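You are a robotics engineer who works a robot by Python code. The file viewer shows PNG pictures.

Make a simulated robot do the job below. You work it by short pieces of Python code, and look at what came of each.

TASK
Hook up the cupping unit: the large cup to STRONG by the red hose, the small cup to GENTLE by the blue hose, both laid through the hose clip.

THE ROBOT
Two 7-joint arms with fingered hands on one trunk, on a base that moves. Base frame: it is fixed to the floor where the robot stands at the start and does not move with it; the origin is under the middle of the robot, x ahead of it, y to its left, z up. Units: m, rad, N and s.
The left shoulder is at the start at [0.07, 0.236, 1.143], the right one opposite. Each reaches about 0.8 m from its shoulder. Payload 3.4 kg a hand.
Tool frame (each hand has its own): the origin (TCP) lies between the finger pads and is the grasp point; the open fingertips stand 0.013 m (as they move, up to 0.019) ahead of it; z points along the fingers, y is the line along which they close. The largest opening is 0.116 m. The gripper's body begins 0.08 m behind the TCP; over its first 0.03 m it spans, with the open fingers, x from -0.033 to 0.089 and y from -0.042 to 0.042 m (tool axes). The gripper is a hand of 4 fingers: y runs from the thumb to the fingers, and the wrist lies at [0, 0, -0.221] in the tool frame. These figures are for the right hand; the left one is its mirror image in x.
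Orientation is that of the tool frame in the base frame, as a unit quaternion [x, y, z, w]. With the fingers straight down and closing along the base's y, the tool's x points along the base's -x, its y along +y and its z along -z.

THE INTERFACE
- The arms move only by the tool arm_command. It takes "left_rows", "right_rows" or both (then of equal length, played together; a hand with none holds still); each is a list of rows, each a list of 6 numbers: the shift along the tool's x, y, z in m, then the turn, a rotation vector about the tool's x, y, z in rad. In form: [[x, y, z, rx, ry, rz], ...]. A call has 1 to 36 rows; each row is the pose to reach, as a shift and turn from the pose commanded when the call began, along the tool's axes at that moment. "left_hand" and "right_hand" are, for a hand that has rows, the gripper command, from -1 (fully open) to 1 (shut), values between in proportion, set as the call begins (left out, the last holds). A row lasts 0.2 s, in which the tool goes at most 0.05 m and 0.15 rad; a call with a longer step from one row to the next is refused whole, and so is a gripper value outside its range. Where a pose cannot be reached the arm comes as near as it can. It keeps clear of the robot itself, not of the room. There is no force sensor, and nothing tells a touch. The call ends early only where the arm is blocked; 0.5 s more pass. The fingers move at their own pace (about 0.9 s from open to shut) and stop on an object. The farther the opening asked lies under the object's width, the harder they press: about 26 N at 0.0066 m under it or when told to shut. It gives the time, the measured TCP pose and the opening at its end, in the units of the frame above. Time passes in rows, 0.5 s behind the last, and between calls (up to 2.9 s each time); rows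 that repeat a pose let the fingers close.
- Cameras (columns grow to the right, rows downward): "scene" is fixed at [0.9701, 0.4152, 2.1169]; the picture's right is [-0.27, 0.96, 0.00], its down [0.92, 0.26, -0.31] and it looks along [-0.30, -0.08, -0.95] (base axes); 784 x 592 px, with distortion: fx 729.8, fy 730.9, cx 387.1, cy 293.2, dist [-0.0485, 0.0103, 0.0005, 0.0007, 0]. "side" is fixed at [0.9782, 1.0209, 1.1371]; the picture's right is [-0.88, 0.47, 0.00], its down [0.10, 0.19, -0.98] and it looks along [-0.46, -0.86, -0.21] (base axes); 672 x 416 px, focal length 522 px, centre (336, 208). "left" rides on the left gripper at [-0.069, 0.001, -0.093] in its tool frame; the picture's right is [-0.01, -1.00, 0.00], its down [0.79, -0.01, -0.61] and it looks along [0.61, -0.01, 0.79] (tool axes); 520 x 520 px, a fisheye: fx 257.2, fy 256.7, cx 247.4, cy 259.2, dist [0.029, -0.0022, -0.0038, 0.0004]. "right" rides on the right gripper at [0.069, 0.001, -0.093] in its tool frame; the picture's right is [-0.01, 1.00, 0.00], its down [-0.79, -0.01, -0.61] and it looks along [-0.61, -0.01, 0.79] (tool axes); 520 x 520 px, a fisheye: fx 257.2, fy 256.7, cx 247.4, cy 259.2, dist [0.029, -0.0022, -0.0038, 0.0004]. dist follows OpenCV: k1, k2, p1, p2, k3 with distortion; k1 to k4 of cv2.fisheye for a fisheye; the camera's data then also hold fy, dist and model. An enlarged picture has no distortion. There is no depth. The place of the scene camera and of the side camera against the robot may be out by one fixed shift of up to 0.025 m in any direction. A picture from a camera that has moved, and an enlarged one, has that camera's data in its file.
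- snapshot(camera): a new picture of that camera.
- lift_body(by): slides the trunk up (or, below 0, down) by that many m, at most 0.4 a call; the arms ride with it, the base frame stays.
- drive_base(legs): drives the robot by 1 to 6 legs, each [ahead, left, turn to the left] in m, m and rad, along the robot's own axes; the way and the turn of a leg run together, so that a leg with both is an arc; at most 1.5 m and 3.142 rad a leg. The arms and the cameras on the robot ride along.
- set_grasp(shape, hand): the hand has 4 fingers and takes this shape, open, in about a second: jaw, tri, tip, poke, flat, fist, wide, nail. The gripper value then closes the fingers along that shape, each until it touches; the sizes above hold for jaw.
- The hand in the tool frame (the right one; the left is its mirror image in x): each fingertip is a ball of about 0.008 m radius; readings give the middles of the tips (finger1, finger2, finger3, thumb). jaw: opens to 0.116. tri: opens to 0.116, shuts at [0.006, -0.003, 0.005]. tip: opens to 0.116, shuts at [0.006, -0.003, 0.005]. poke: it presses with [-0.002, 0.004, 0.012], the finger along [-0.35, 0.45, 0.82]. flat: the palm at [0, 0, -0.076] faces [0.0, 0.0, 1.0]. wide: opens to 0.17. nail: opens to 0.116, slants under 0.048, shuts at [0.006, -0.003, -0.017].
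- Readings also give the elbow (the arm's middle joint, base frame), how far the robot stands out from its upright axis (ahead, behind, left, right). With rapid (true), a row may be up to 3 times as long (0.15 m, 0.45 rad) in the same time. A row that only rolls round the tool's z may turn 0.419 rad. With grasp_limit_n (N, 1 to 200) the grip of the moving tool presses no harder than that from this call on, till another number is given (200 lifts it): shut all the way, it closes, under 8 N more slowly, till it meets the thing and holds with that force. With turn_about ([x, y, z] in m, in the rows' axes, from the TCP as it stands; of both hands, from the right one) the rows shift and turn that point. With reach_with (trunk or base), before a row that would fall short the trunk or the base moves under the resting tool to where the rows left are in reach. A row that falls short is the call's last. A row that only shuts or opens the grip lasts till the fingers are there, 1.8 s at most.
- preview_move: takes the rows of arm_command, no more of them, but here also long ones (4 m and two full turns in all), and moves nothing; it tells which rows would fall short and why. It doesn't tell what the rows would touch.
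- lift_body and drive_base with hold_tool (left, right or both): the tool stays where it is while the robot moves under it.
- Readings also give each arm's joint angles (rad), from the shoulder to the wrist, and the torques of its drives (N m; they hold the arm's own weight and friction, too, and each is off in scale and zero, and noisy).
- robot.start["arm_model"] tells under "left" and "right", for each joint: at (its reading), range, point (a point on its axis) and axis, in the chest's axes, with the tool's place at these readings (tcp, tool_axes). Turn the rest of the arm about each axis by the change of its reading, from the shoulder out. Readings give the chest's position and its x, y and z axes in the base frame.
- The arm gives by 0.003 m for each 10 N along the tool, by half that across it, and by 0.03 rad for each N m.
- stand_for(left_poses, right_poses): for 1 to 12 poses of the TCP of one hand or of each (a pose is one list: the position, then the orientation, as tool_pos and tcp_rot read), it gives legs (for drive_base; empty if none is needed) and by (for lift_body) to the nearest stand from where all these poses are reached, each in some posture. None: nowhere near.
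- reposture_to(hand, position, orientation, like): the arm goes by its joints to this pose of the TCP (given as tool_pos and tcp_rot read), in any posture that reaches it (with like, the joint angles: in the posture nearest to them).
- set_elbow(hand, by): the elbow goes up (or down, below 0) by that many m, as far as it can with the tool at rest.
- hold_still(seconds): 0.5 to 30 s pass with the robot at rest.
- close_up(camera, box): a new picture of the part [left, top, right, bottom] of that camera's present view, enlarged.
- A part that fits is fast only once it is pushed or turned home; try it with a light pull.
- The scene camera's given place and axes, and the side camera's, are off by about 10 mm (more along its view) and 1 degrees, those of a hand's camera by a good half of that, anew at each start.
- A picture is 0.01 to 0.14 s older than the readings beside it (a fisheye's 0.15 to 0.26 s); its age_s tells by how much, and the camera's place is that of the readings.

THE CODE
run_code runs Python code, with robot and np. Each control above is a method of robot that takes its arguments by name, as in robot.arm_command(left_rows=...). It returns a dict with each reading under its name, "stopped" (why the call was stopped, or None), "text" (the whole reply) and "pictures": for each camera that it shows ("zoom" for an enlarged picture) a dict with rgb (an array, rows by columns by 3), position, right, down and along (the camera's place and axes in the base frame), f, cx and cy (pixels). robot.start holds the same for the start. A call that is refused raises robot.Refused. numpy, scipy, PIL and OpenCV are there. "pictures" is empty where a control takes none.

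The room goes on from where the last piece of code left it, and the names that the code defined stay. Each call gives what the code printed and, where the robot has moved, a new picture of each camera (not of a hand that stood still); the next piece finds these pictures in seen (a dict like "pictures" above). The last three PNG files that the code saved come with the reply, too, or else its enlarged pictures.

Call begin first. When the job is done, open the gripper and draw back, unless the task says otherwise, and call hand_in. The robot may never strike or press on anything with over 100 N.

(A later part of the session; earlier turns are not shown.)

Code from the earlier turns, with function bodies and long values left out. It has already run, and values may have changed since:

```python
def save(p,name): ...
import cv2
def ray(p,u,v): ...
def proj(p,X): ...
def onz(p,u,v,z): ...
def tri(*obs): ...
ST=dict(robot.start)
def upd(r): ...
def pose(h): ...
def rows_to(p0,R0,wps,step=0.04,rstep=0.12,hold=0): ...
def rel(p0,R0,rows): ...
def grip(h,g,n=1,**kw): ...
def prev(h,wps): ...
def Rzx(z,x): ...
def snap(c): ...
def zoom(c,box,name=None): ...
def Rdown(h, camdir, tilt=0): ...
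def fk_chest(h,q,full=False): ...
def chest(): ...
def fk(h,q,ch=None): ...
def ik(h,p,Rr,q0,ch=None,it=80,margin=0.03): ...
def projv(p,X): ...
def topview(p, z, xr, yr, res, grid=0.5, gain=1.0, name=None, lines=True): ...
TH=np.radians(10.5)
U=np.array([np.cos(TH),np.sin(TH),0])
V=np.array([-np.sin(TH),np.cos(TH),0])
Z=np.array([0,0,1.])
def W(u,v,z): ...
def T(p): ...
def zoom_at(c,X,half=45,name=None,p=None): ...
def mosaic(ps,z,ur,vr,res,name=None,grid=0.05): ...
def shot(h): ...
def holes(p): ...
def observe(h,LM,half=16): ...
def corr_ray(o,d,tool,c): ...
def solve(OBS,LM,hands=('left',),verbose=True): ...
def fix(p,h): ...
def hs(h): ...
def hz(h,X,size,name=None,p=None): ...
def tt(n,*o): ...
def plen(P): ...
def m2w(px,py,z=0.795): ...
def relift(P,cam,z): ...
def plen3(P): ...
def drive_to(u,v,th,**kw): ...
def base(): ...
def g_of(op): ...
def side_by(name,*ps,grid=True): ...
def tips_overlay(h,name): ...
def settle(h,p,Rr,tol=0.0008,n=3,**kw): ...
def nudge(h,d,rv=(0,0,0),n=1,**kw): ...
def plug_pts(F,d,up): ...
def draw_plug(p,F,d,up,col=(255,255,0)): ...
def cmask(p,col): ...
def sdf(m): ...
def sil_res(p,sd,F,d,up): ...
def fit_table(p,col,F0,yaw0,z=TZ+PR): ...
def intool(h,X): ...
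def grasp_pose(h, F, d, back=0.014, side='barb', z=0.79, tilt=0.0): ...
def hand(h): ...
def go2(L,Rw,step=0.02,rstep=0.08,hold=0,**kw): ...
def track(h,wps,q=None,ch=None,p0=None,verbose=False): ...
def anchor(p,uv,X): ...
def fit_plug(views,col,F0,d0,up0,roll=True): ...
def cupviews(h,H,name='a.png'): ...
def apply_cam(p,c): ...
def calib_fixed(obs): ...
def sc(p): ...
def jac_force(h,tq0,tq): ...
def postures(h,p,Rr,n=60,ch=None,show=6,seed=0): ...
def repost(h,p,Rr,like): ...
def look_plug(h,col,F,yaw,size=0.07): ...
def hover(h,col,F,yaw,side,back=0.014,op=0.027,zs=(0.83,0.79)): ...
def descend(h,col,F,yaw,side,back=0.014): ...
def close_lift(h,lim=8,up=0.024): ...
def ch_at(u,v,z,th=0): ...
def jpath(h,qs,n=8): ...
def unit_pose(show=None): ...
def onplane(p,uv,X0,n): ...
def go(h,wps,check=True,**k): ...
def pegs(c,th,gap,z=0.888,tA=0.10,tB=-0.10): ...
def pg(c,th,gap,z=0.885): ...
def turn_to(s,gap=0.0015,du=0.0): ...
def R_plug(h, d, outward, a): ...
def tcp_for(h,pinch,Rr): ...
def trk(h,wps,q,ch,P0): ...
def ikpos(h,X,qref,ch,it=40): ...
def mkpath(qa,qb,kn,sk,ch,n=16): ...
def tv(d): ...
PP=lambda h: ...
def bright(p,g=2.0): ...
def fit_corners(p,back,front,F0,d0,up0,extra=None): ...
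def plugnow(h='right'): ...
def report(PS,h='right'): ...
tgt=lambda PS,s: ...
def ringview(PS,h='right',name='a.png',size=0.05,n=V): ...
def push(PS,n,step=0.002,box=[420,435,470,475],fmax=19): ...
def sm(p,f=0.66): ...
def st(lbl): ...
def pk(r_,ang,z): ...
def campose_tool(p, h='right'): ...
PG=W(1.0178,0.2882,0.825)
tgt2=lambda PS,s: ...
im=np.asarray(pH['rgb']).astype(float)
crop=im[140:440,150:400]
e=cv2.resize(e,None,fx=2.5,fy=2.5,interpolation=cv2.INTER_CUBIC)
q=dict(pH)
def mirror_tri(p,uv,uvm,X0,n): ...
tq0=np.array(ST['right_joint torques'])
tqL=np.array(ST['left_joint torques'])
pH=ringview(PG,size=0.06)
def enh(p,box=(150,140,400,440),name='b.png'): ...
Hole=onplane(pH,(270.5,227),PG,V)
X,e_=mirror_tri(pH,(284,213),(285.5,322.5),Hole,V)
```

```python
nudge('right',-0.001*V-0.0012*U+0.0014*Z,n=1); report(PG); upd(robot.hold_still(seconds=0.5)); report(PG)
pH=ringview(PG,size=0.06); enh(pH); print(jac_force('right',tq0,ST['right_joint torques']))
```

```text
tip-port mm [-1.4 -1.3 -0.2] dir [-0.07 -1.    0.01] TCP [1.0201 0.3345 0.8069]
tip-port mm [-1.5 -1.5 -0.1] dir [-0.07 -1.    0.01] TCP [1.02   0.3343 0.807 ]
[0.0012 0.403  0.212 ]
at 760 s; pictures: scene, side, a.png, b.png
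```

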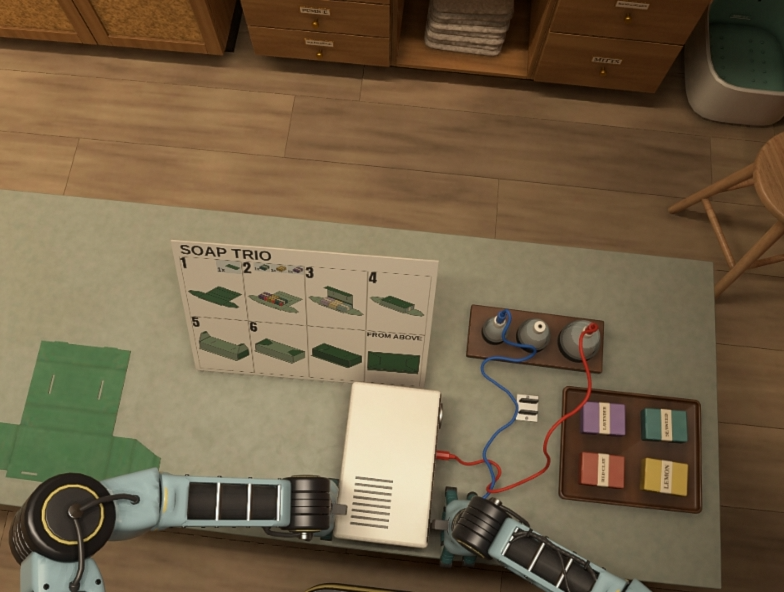

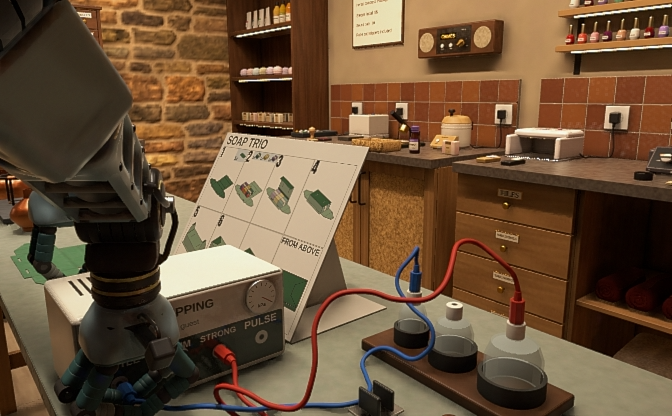

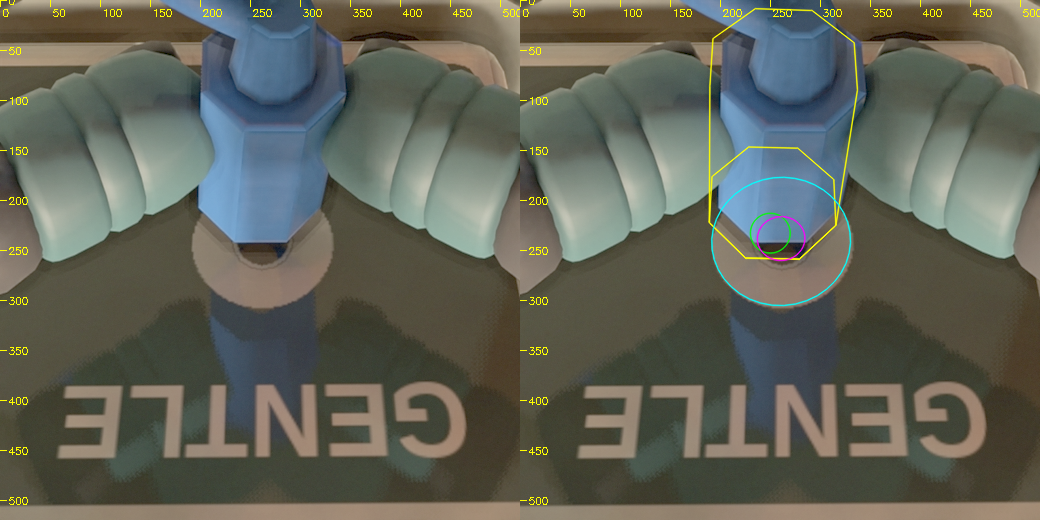

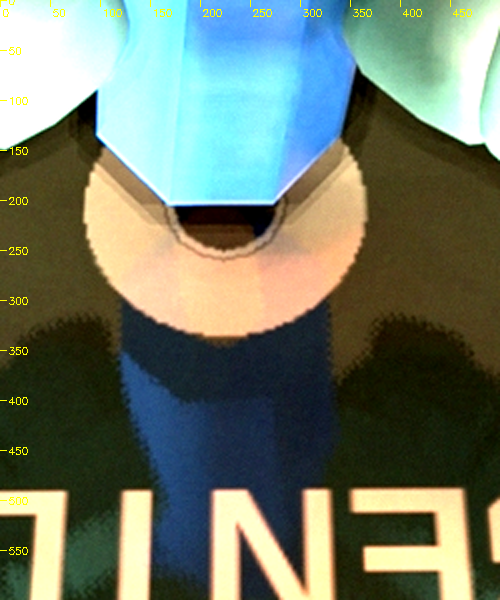

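```python
Hole=onplane(pH,(262.5,241),PG,V); print(T(Hole))
X,e_=mirror_tri(pH,(261,242),(264,340),Hole,V); err=(T(X)-T(Hole))*1000-[0.7,10,7.5]; print(err,e_)
assert abs(err[0])<1.3 and abs(err[2])<1.3
grip('right',1.0,1,grasp_limit_n=12)
nudge('right',-0.003*V-0.0005*err[0]*U-0.0005*err[2]*Z); report(PG); print('F',np.round(jac_force('right',tq0,ST['right_joint torques']),1))
def push2(n,step=0.0025,fmax=16):
    ims=[]
    for i in range(n):
        nudge('right',-step*V); report(PG); F=jac_force('right',tq0,ST['right_joint torques']); print('  F',np.round(F,1),'L',np.round(jac_force('left',tqL,ST['left_joint torques']),1),T(pose('left')[0]))
        ims.append(bright(hz('right',PG,0.06)))
        if -F[1]>fmax: break
    side_by('a.png',*ims[-3:]); side_by('b.png',sc(zoom('scene',[410,490,480,550])))
push2(2)
```

```text
[1.0181 0.2882 0.8255]
[-0.6741  2.3038 -0.5431] 2.576520048504475e-05
tip-port mm [-2.9 -3.9  0.5] dir [-0.07 -1.    0.01] TCP [1.0186 0.3319 0.8076]
F [-0.5 -0.1 -0.4]
tip-port mm [-1.  -7.1  0.5] dir [-0.07 -1.    0.01] TCP [1.0205 0.3287 0.8076]
  F [-1.  -0.9  0.7] L [ 0.4 -1.   2. ] [1.0133 0.1099 0.8844]
tip-port mm [-2.7 -8.3  0.5] dir [-0.07 -1.    0.01] TCP [1.0187 0.3275 0.8076]
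  F [-1.6 -2.7 -0.7] L [ 0.  -0.5  1.6] [1.0134 0.11   0.8845]
at 763 s; pictures: scene, right, side, a.png, b.png
```

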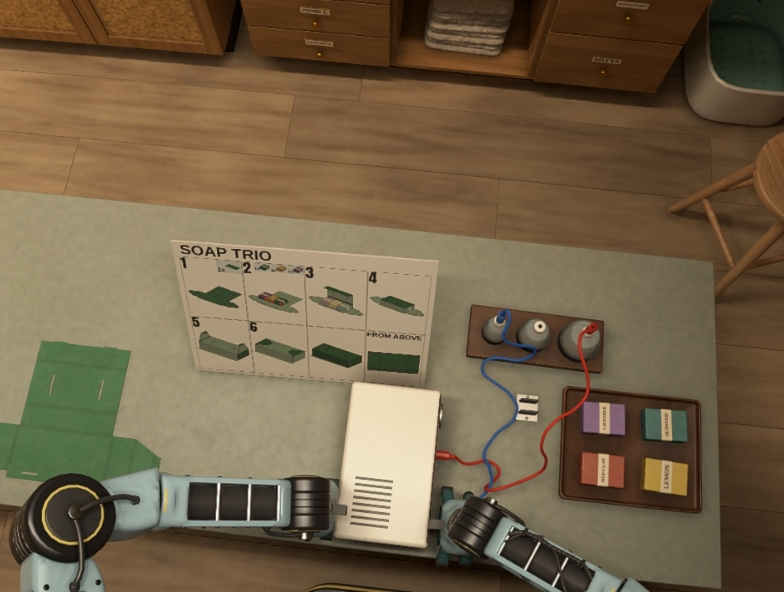

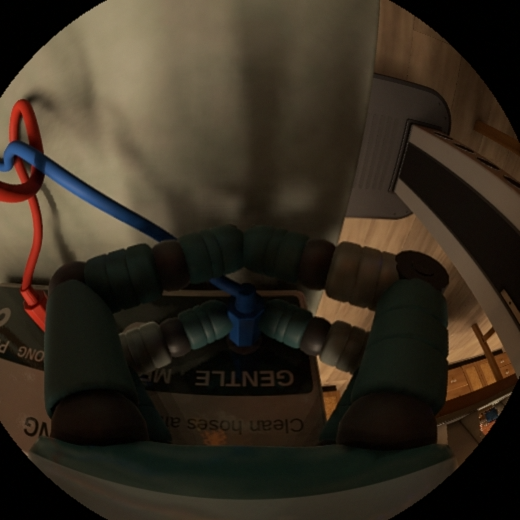

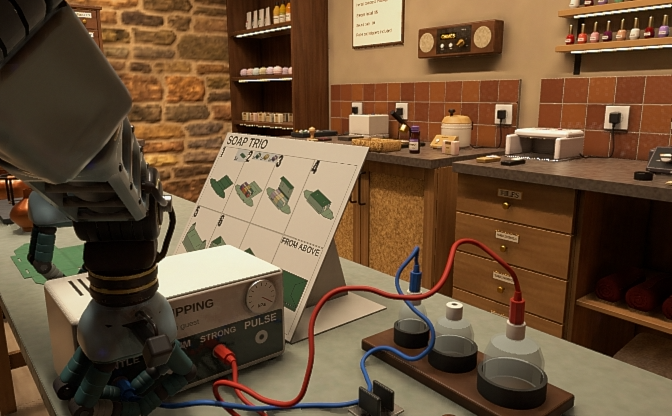

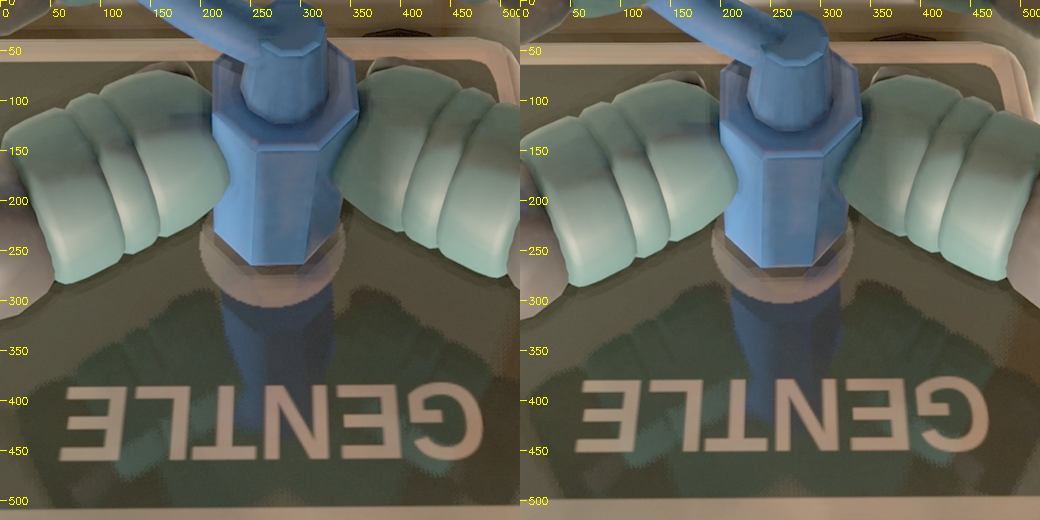

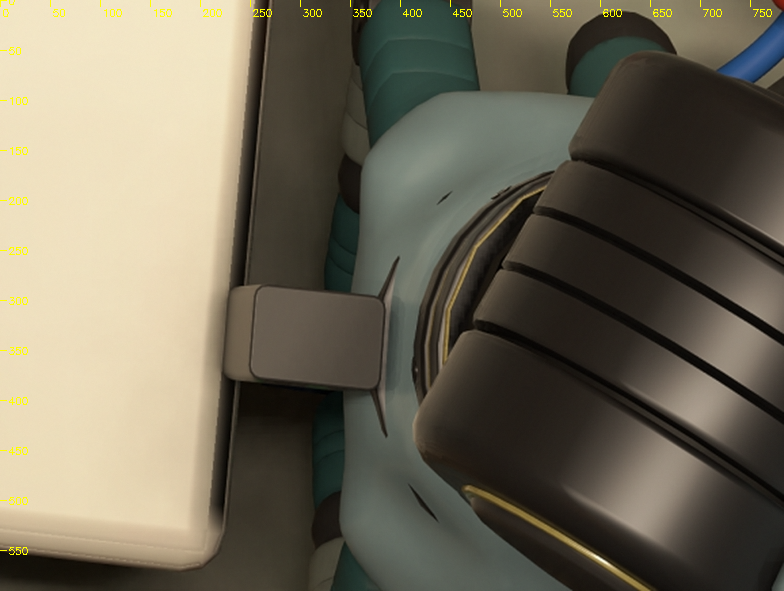

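```python
grip('right',1.0,1,grasp_limit_n=14)
push2(4,step=0.0022)
```

```text
tip-port mm [-1.9 -9.4  0.1] dir [-0.07 -1.    0.01] TCP [1.0195 0.3264 0.8072]
  F [-1.3 -4.   0.7] L [0.1 0.2 1.5] [1.0132 0.11   0.8843]
tip-port mm [ -2.1 -12.2  -0. ] dir [-0.07 -1.    0.01] TCP [1.0194 0.3236 0.8071]
  F [-0.7 -7.  -1.6] L [0.7 0.2 3.7] [1.0131 0.1101 0.8844]
tip-port mm [ -2.5 -11.3  -1.4] dir [-0.07 -1.    0.01] TCP [1.0191 0.3244 0.8056]
  F [-1.  -9.3 -0.8] L [0.7 1.3 1.2] [1.013  0.1101 0.8844]
tip-port mm [ -1.7 -13.3   0. ] dir [-0.07 -1.    0.01] TCP [1.0198 0.3224 0.807 ]
  F [ -0.1 -13.4  -1.7] L [1.2 1.4 4.2] [1.0131 0.1103 0.8844]
at 766 s; pictures: scene, right, side, a.png, b.png
```

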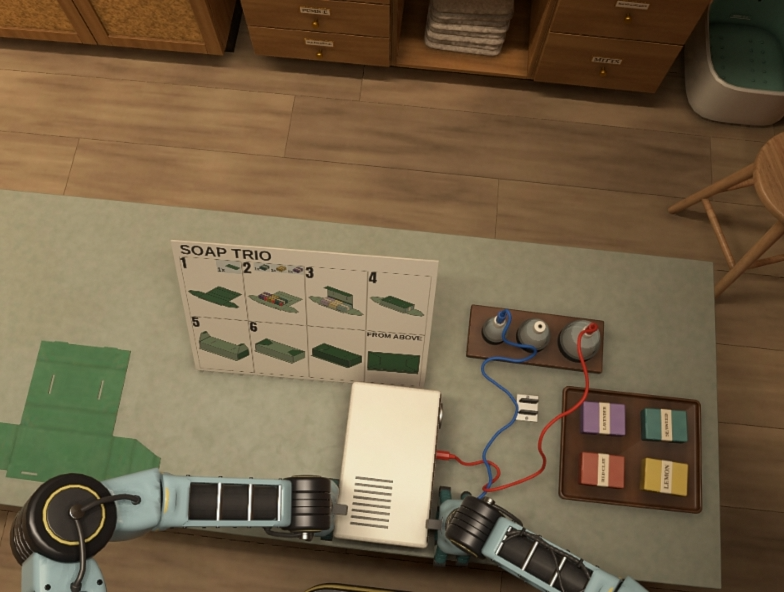

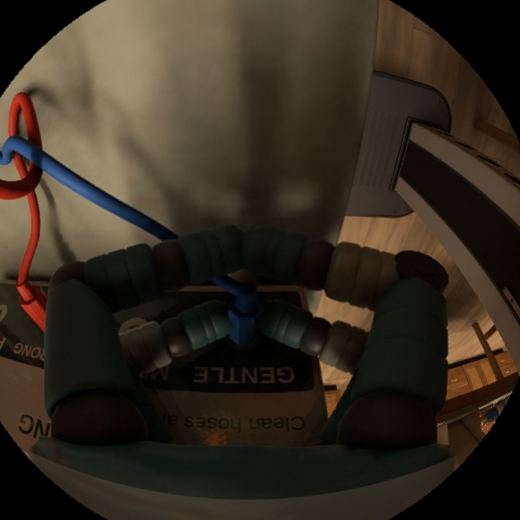

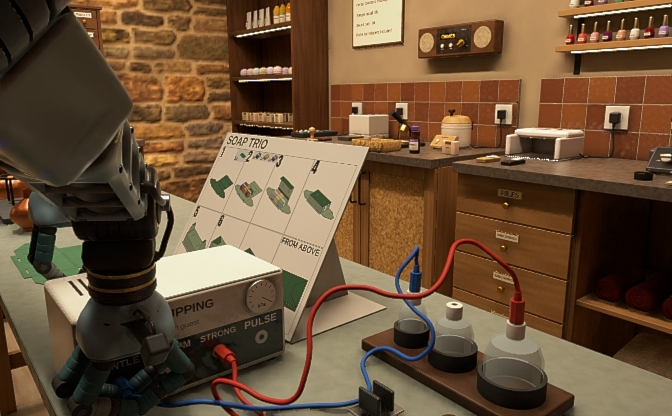

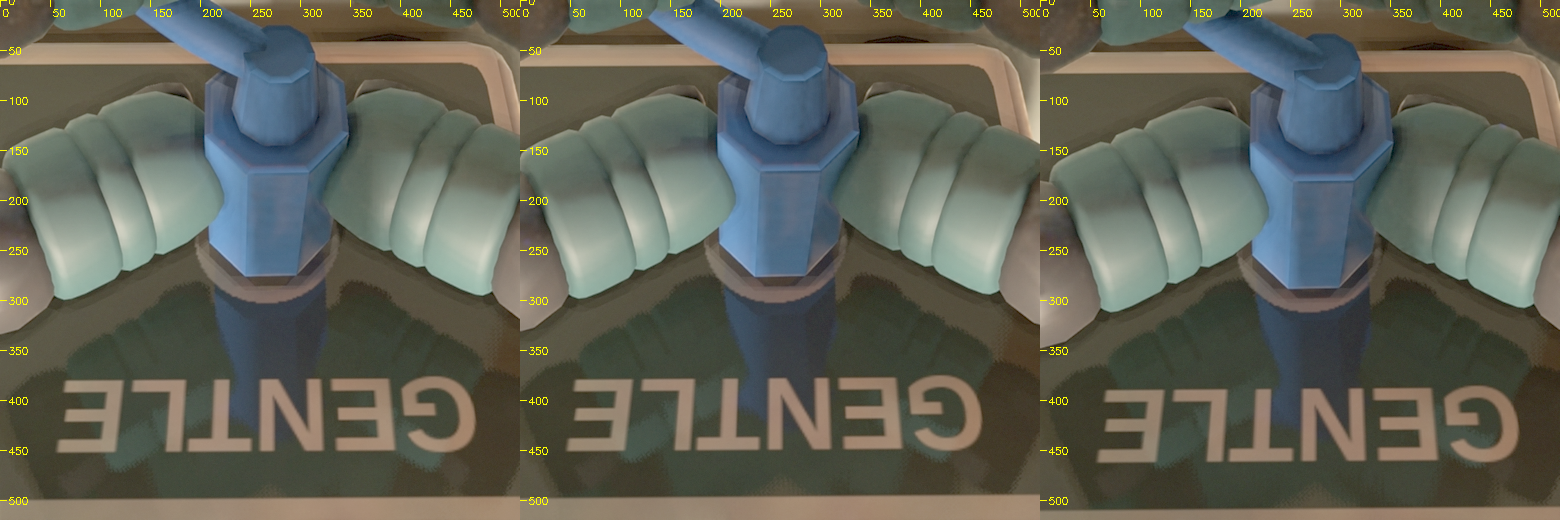

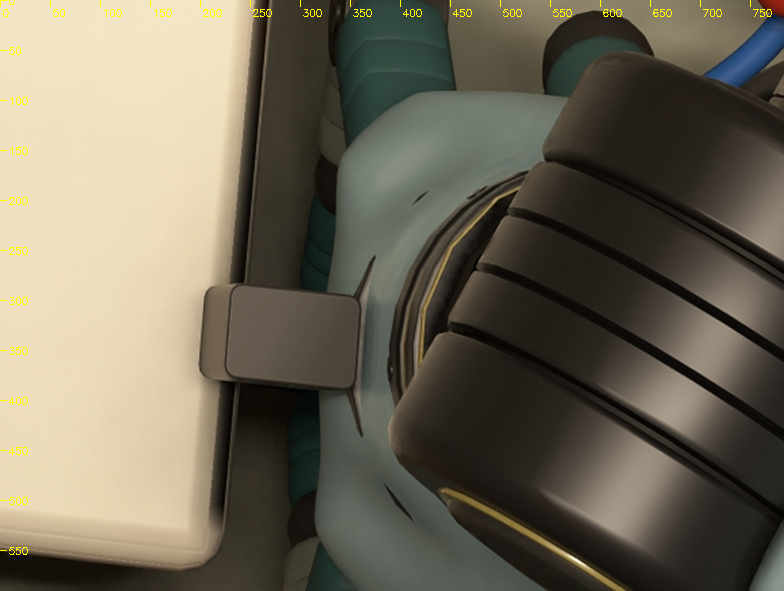

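```python
nudge('right',-0.001*U)
push2(3,step=0.0018,fmax=17.5)
```

```text
tip-port mm [ -3.2 -13.   -1. ] dir [-0.06 -1.    0.01] TCP [1.0182 0.3228 0.8058]
  F [ -1.7 -14.6   0.7] L [0.5 2.9 1.5] [1.0133 0.1103 0.8845]
tip-port mm [ -3.  -14.7  -0.8] dir [-0.06 -1.    0.01] TCP [1.0183 0.321  0.806 ]
  F [ -1.3 -15.8  -1.2] L [0.5 2.3 4.6] [1.0132 0.1096 0.884 ]
tip-port mm [ -3.3 -17.6   0.5] dir [-0.07 -1.    0.01] TCP [1.0182 0.3181 0.8073]
  F [ -1.1 -11.9  -1. ] L [0.9 1.2 3.4] [1.013  0.1095 0.8841]
at 768 s; pictures: scene, right, side, a.png, b.png
```

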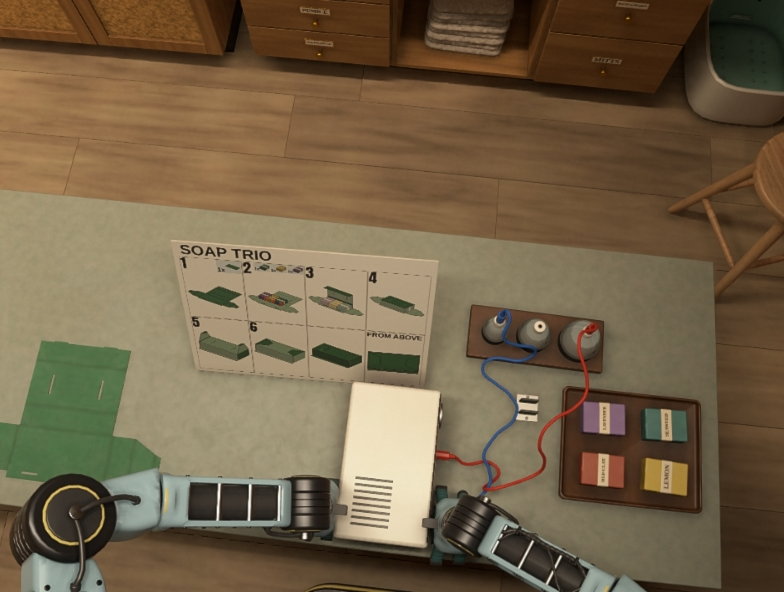

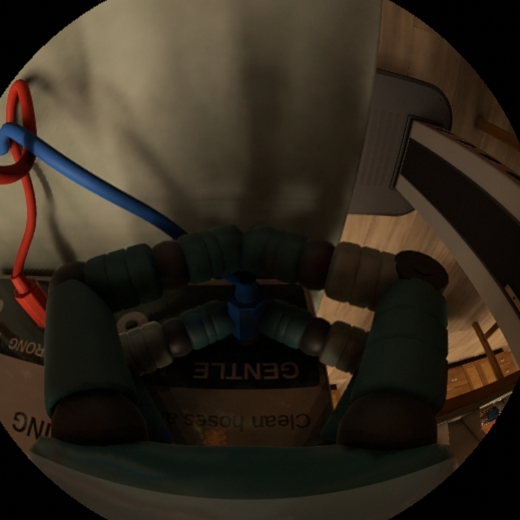

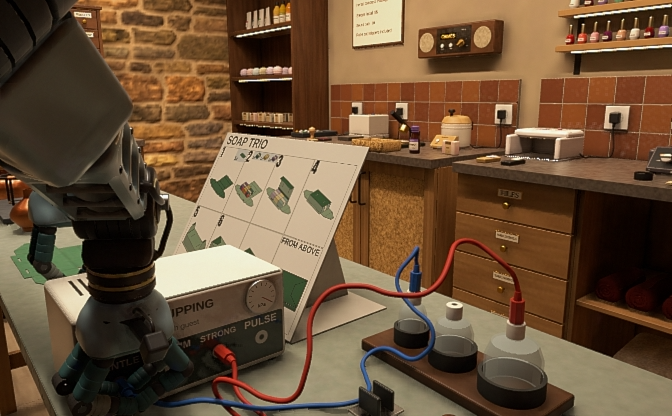

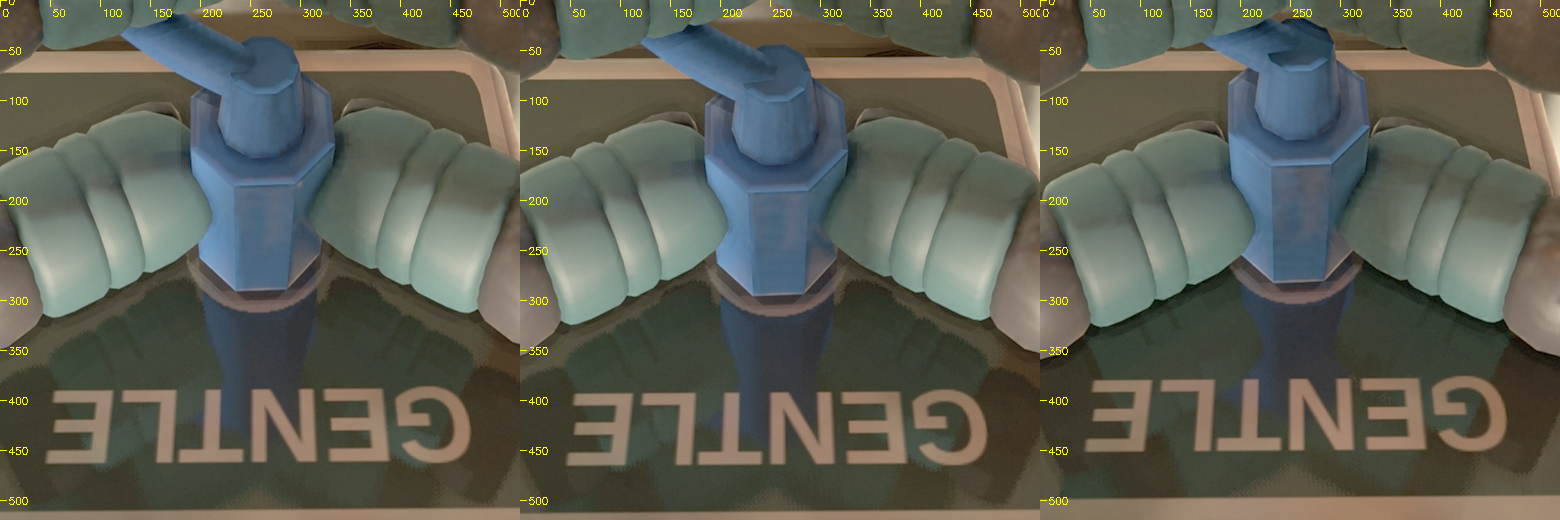

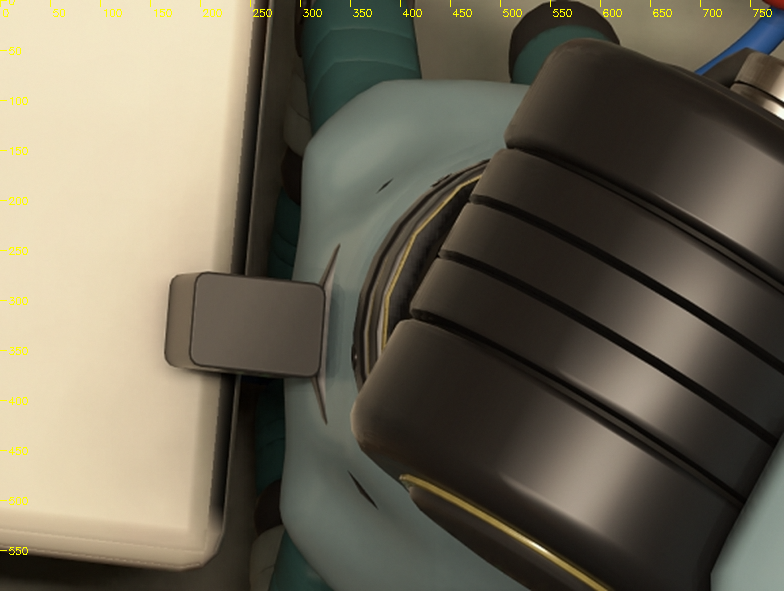

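```python
ims=[]
for i in range(6):
    nudge('right',0.002*V); F=st('back')
    if i in(1,3): ims.append(bright(hz('right',PG,0.06)))
    if F[1]>-1.5: break
pH=hz('right',PG,0.06); ims.append(bright(pH)); hand('right')
side_by('a.png',*ims); side_by('b.png',zoom('side',[90,355,170,410]))
```

```text
back TCP [1.0183 0.3182 0.8075] F [ 0.4 -9.5  0.4] L [1.2 1.1 3.3]
back TCP [1.0185 0.3177 0.8079] F [ 0.2 -6.   0.3] L [0.2 0.8 0.9]
back TCP [1.0186 0.3179 0.8079] F [ 1.1 -2.8  2.8] L [ 0.8 -0.   3.1]
back TCP [1.019  0.3191 0.8064] F [-0.1  0.8  1.9] L [ 0.1 -0.9  1.6]
right T [1.019  0.3191 0.8064] open 0.0021 tips [[19.7, 5.1, -18.9], [-19.2, 12.5, -17.6], [-18.9, -12.5, -18.3], [18.6, -5.6, -18.3]] tq [10.87, 0.65, 4.87, 2.21, -0.02, -0.26, -0.05]
at 771 s; pictures: scene, side, a.png, b.png
```

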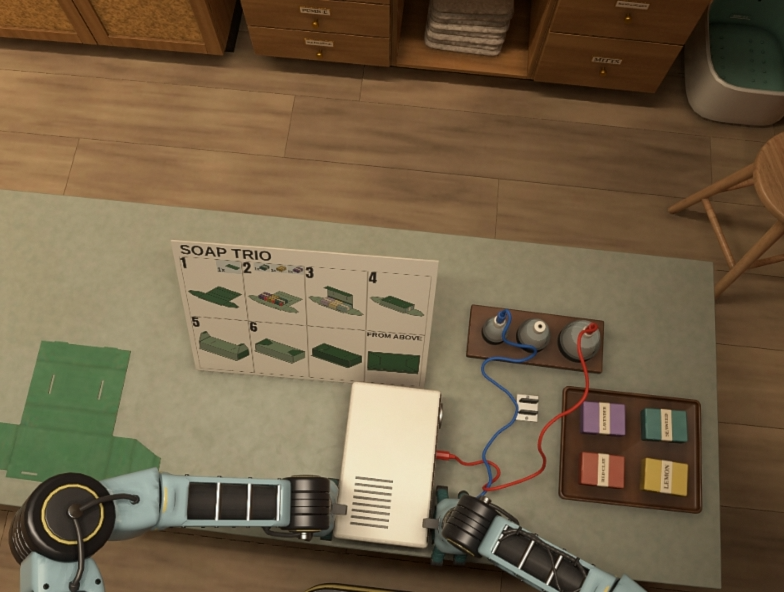

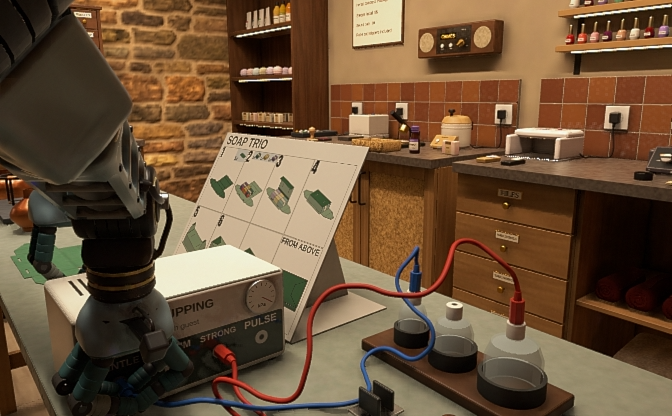

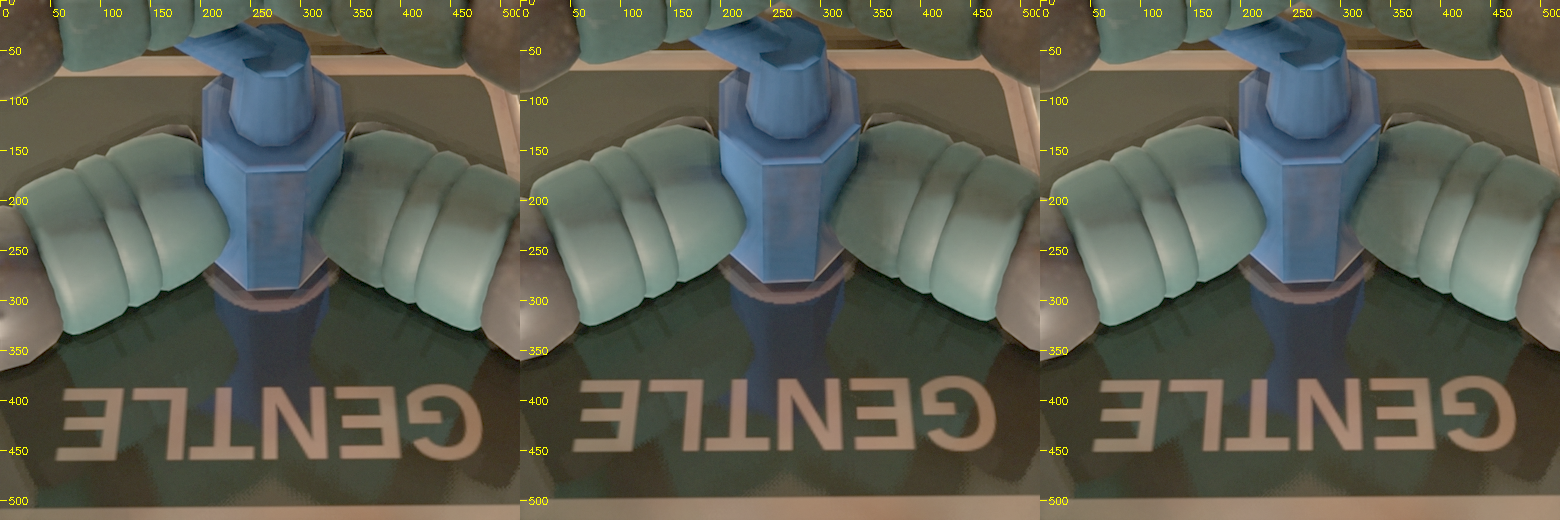

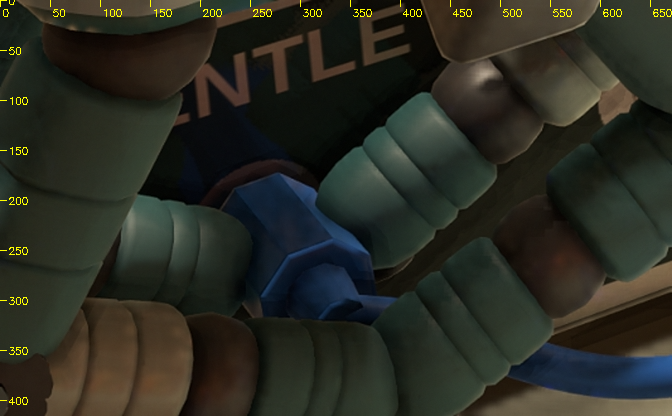

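```python
grip('right',g_of(0.034),4); hand('right')
P_,R_=pose('right')
Rl=Rdown('right',TH+1.5*np.pi,0.35)
go('right',[(P_+0.004*V+0.02*Z,R_),(P_+0.03*V+0.04*Z,Rl),(W(1.018,0.36,0.845),Rl)],step=0.015)
ps1=sc(zoom('scene',[415,440,535,535])); pH=hz('right',PG,0.06)
side_by('a.png',ps1); side_by('b.png',bright(pH),zoom('side',[90,355,170,410]))
```

```text
right T [1.0195 0.32   0.8077] open 0.0339 tips [[19.3, 25.0, -17.3], [-18.9, 25.1, -17.0], [-18.6, -25.6, -16.7], [19.4, -25.2, -17.0]] tq [10.39, 0.49, 4.85, 2.36, 0.04, 0.06, -0.09]
right at T [1.0163 0.3613 0.8446] err [-1.7  1.3 -0.4] rot err 0.004 open 0.0341 q [0.81, 0.918, -1.532, 1.742, 1.246, -0.84, -2.346]
at 774 s; pictures: scene, right, side, a.png, b.png
```

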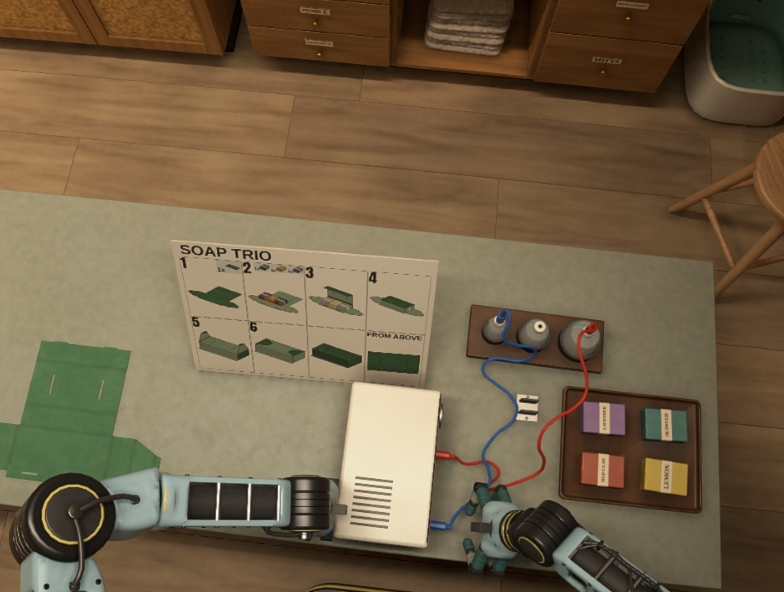

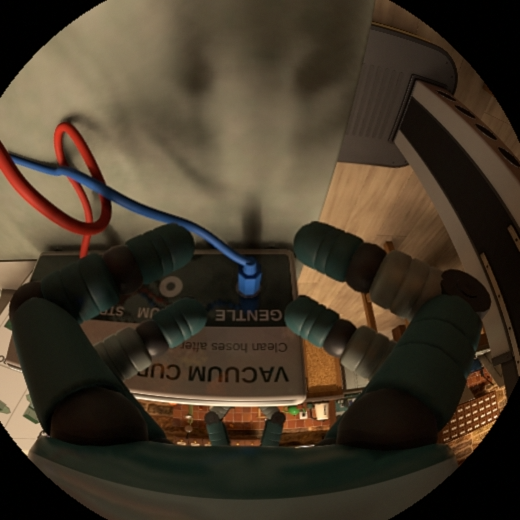

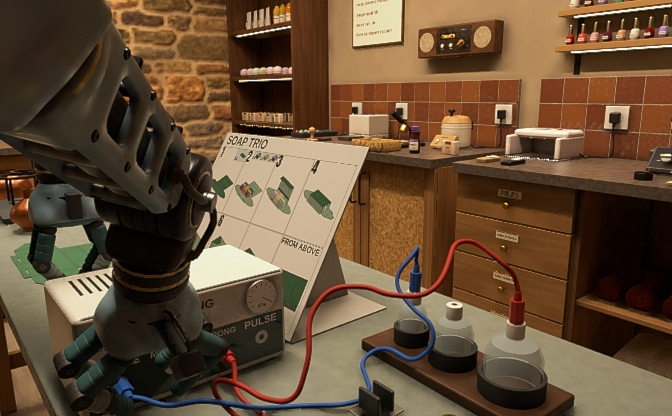

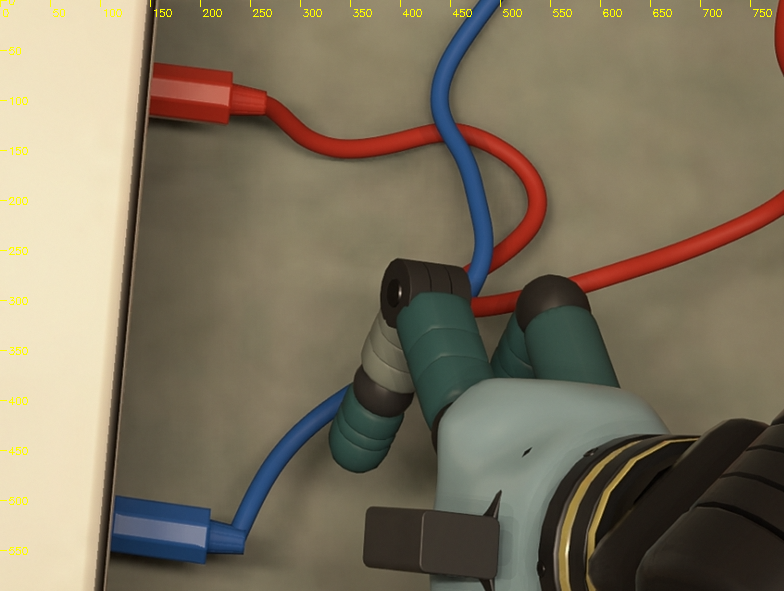

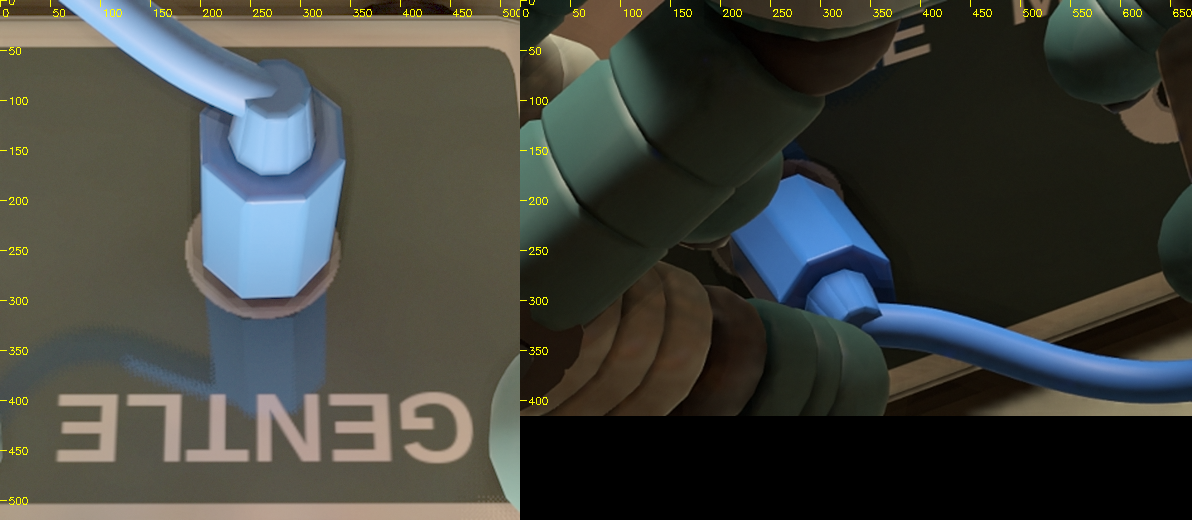

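```python
bk=[(201,112),(202,167),(246,203),(303,200),(345,160),(342,108)]; fr=[(204,265),(242,298),(291,297),(329,262)]
F3,d3,u3=fit_corners(pH,bk,fr,W(1.018,0.291,0.825),-V,Z)
print(T(F3),tv(d3),tv(u3))
print('scene backs',T(onz(ps1,230,98,0.825)),T(onz(ps1,208,536,0.825)))
Rl=Rdown('right',TH+1.5*np.pi,0.30)
pin=F3-0.019*d3; print(T(pin))
pg2=tcp_for('right',pin,Rl)
go('right',[(pg2+0.02*Z+0.006*V,Rl)],step=0.015,grip=g_of(0.028))
go('right',[(pg2,Rl)],step=0.006,hold=1)
pI=hz('right',pin,0.06); print(intool('right',pin)*1000)
side_by('a.png',draw_plug(bright(pH),F3,d3,u3),draw_plug(bright(pI),F3,d3,u3)); side_by('b.png',sc(zoom('scene',[410,495,480,555])))
```

```text
res [-1.2 -0.1 -0.9  0.4  2.9 -0.1 -0.2 -0.6 -0.6  0.9 -0.3 -2.1 -0.7 -1.2  2.4  0.2 -0.2  1.3 -1.2  1.5]
[1.0182 0.2859 0.8219] [-0.03 -1.   -0.04] [ 0.04 -0.04  1.  ]
scene backs [0.9045 0.3098 0.825 ] [1.0231 0.3131 0.825 ]
[1.0188 0.3049 0.8227]
right at T [1.02   0.3242 0.8211] err [1.1 0.3 0.7] rot err 0.004 open 0.0281 q [0.792, 0.764, -1.56, 1.665, 1.11, -0.871, -2.199]
right at T [1.0188 0.3172 0.7999] err [-0.1 -0.7 -0.5] rot err 0.004 open 0.0281 q [0.768, 0.705, -1.569, 1.578, 1.101, -0.838, -2.218]
[-18.4921   0.1191 -18.1246]
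at 776 s; pictures: scene, right, side, a.png, b.png
```

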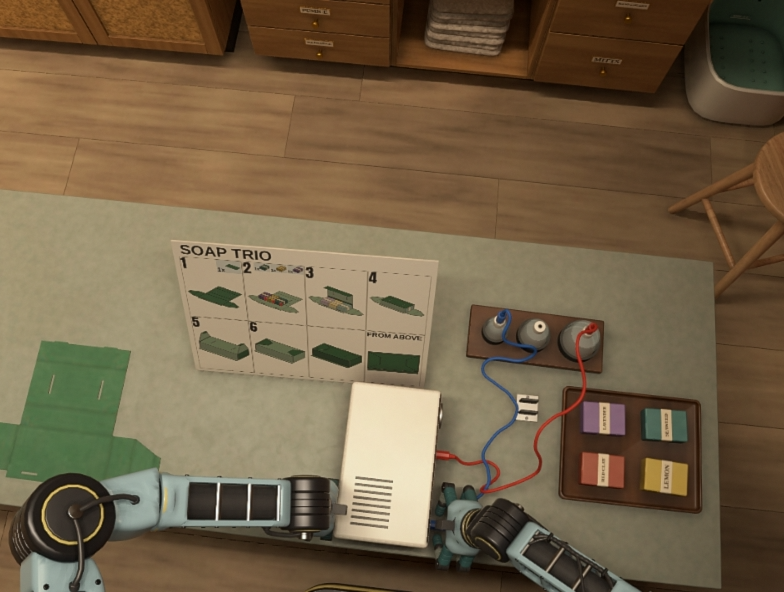

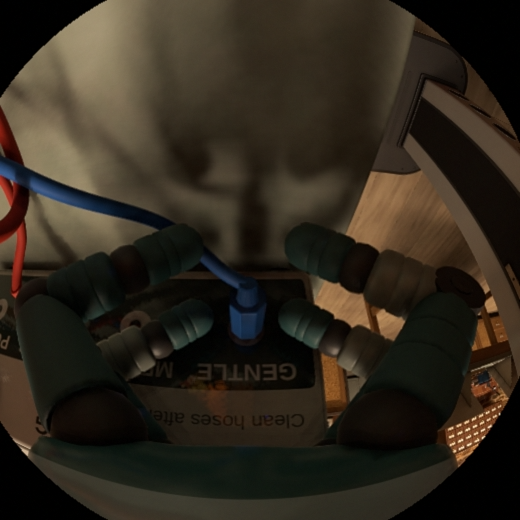

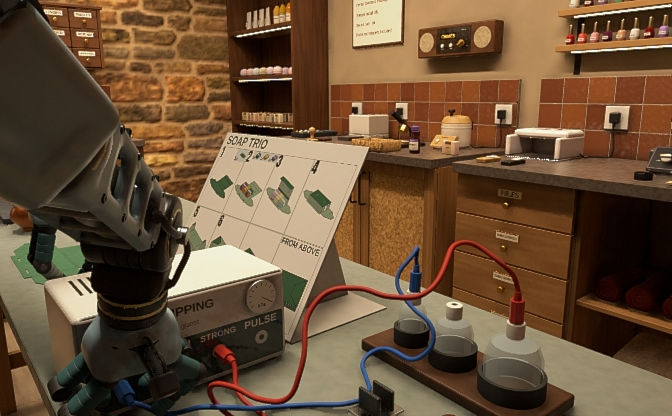

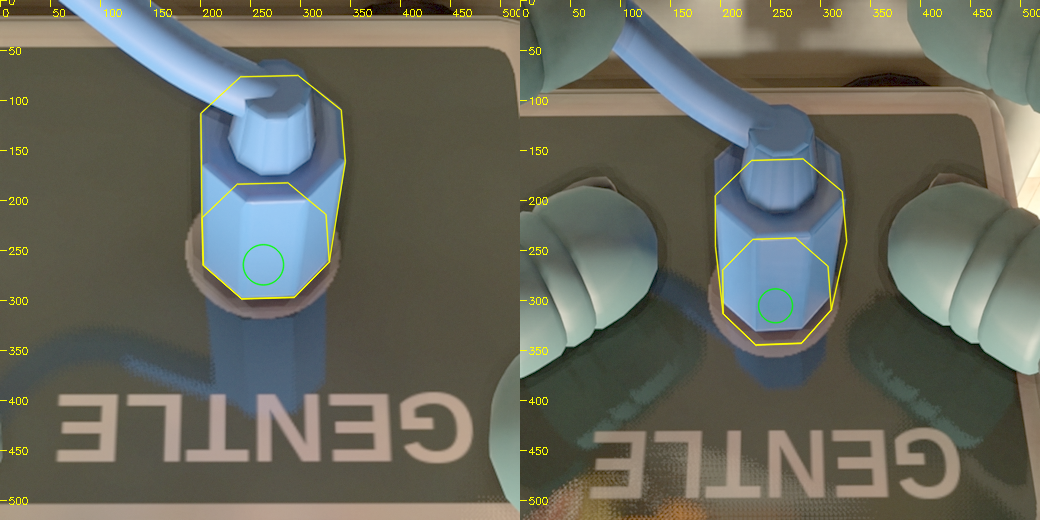

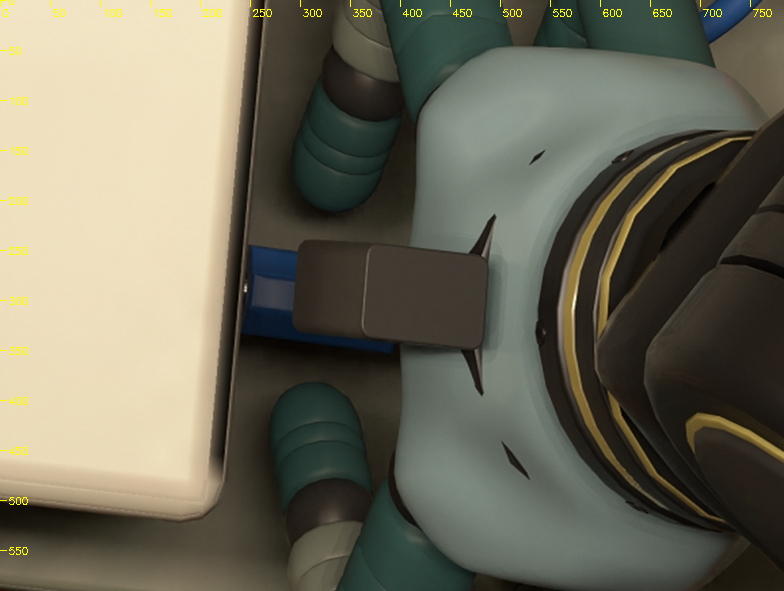

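```python
Rl=Rdown('right',TH+1.5*np.pi,0.20)
pin=W(1.0188,0.3105,0.8245)
pg2=tcp_for('right',pin,Rl)
go('right',[(pg2,Rl)],step=0.004,rstep=0.04,hold=1)
pI=hz('right',pin,0.06); print(intool('right',pin)*1000)
F4=W(1.0182,0.2914,0.825)
side_by('a.png',bright(pI),draw_plug(bright(pI),F4,-V,Z)); side_by('b.png',sm(sc(zoom('scene',[410,495,480,555]))),zoom('side',[90,355,170,410]))
```

```text
right at T [1.0176 0.325  0.8043] err [-1.2 -0.6  0.7] rot err 0.008 open 0.0277 q [0.796, 0.689, -1.59, 1.611, 1.005, -0.935, -2.114]
[-18.2281   1.0705 -16.9281]
at 778 s; pictures: scene, right, side, a.png, b.png
```

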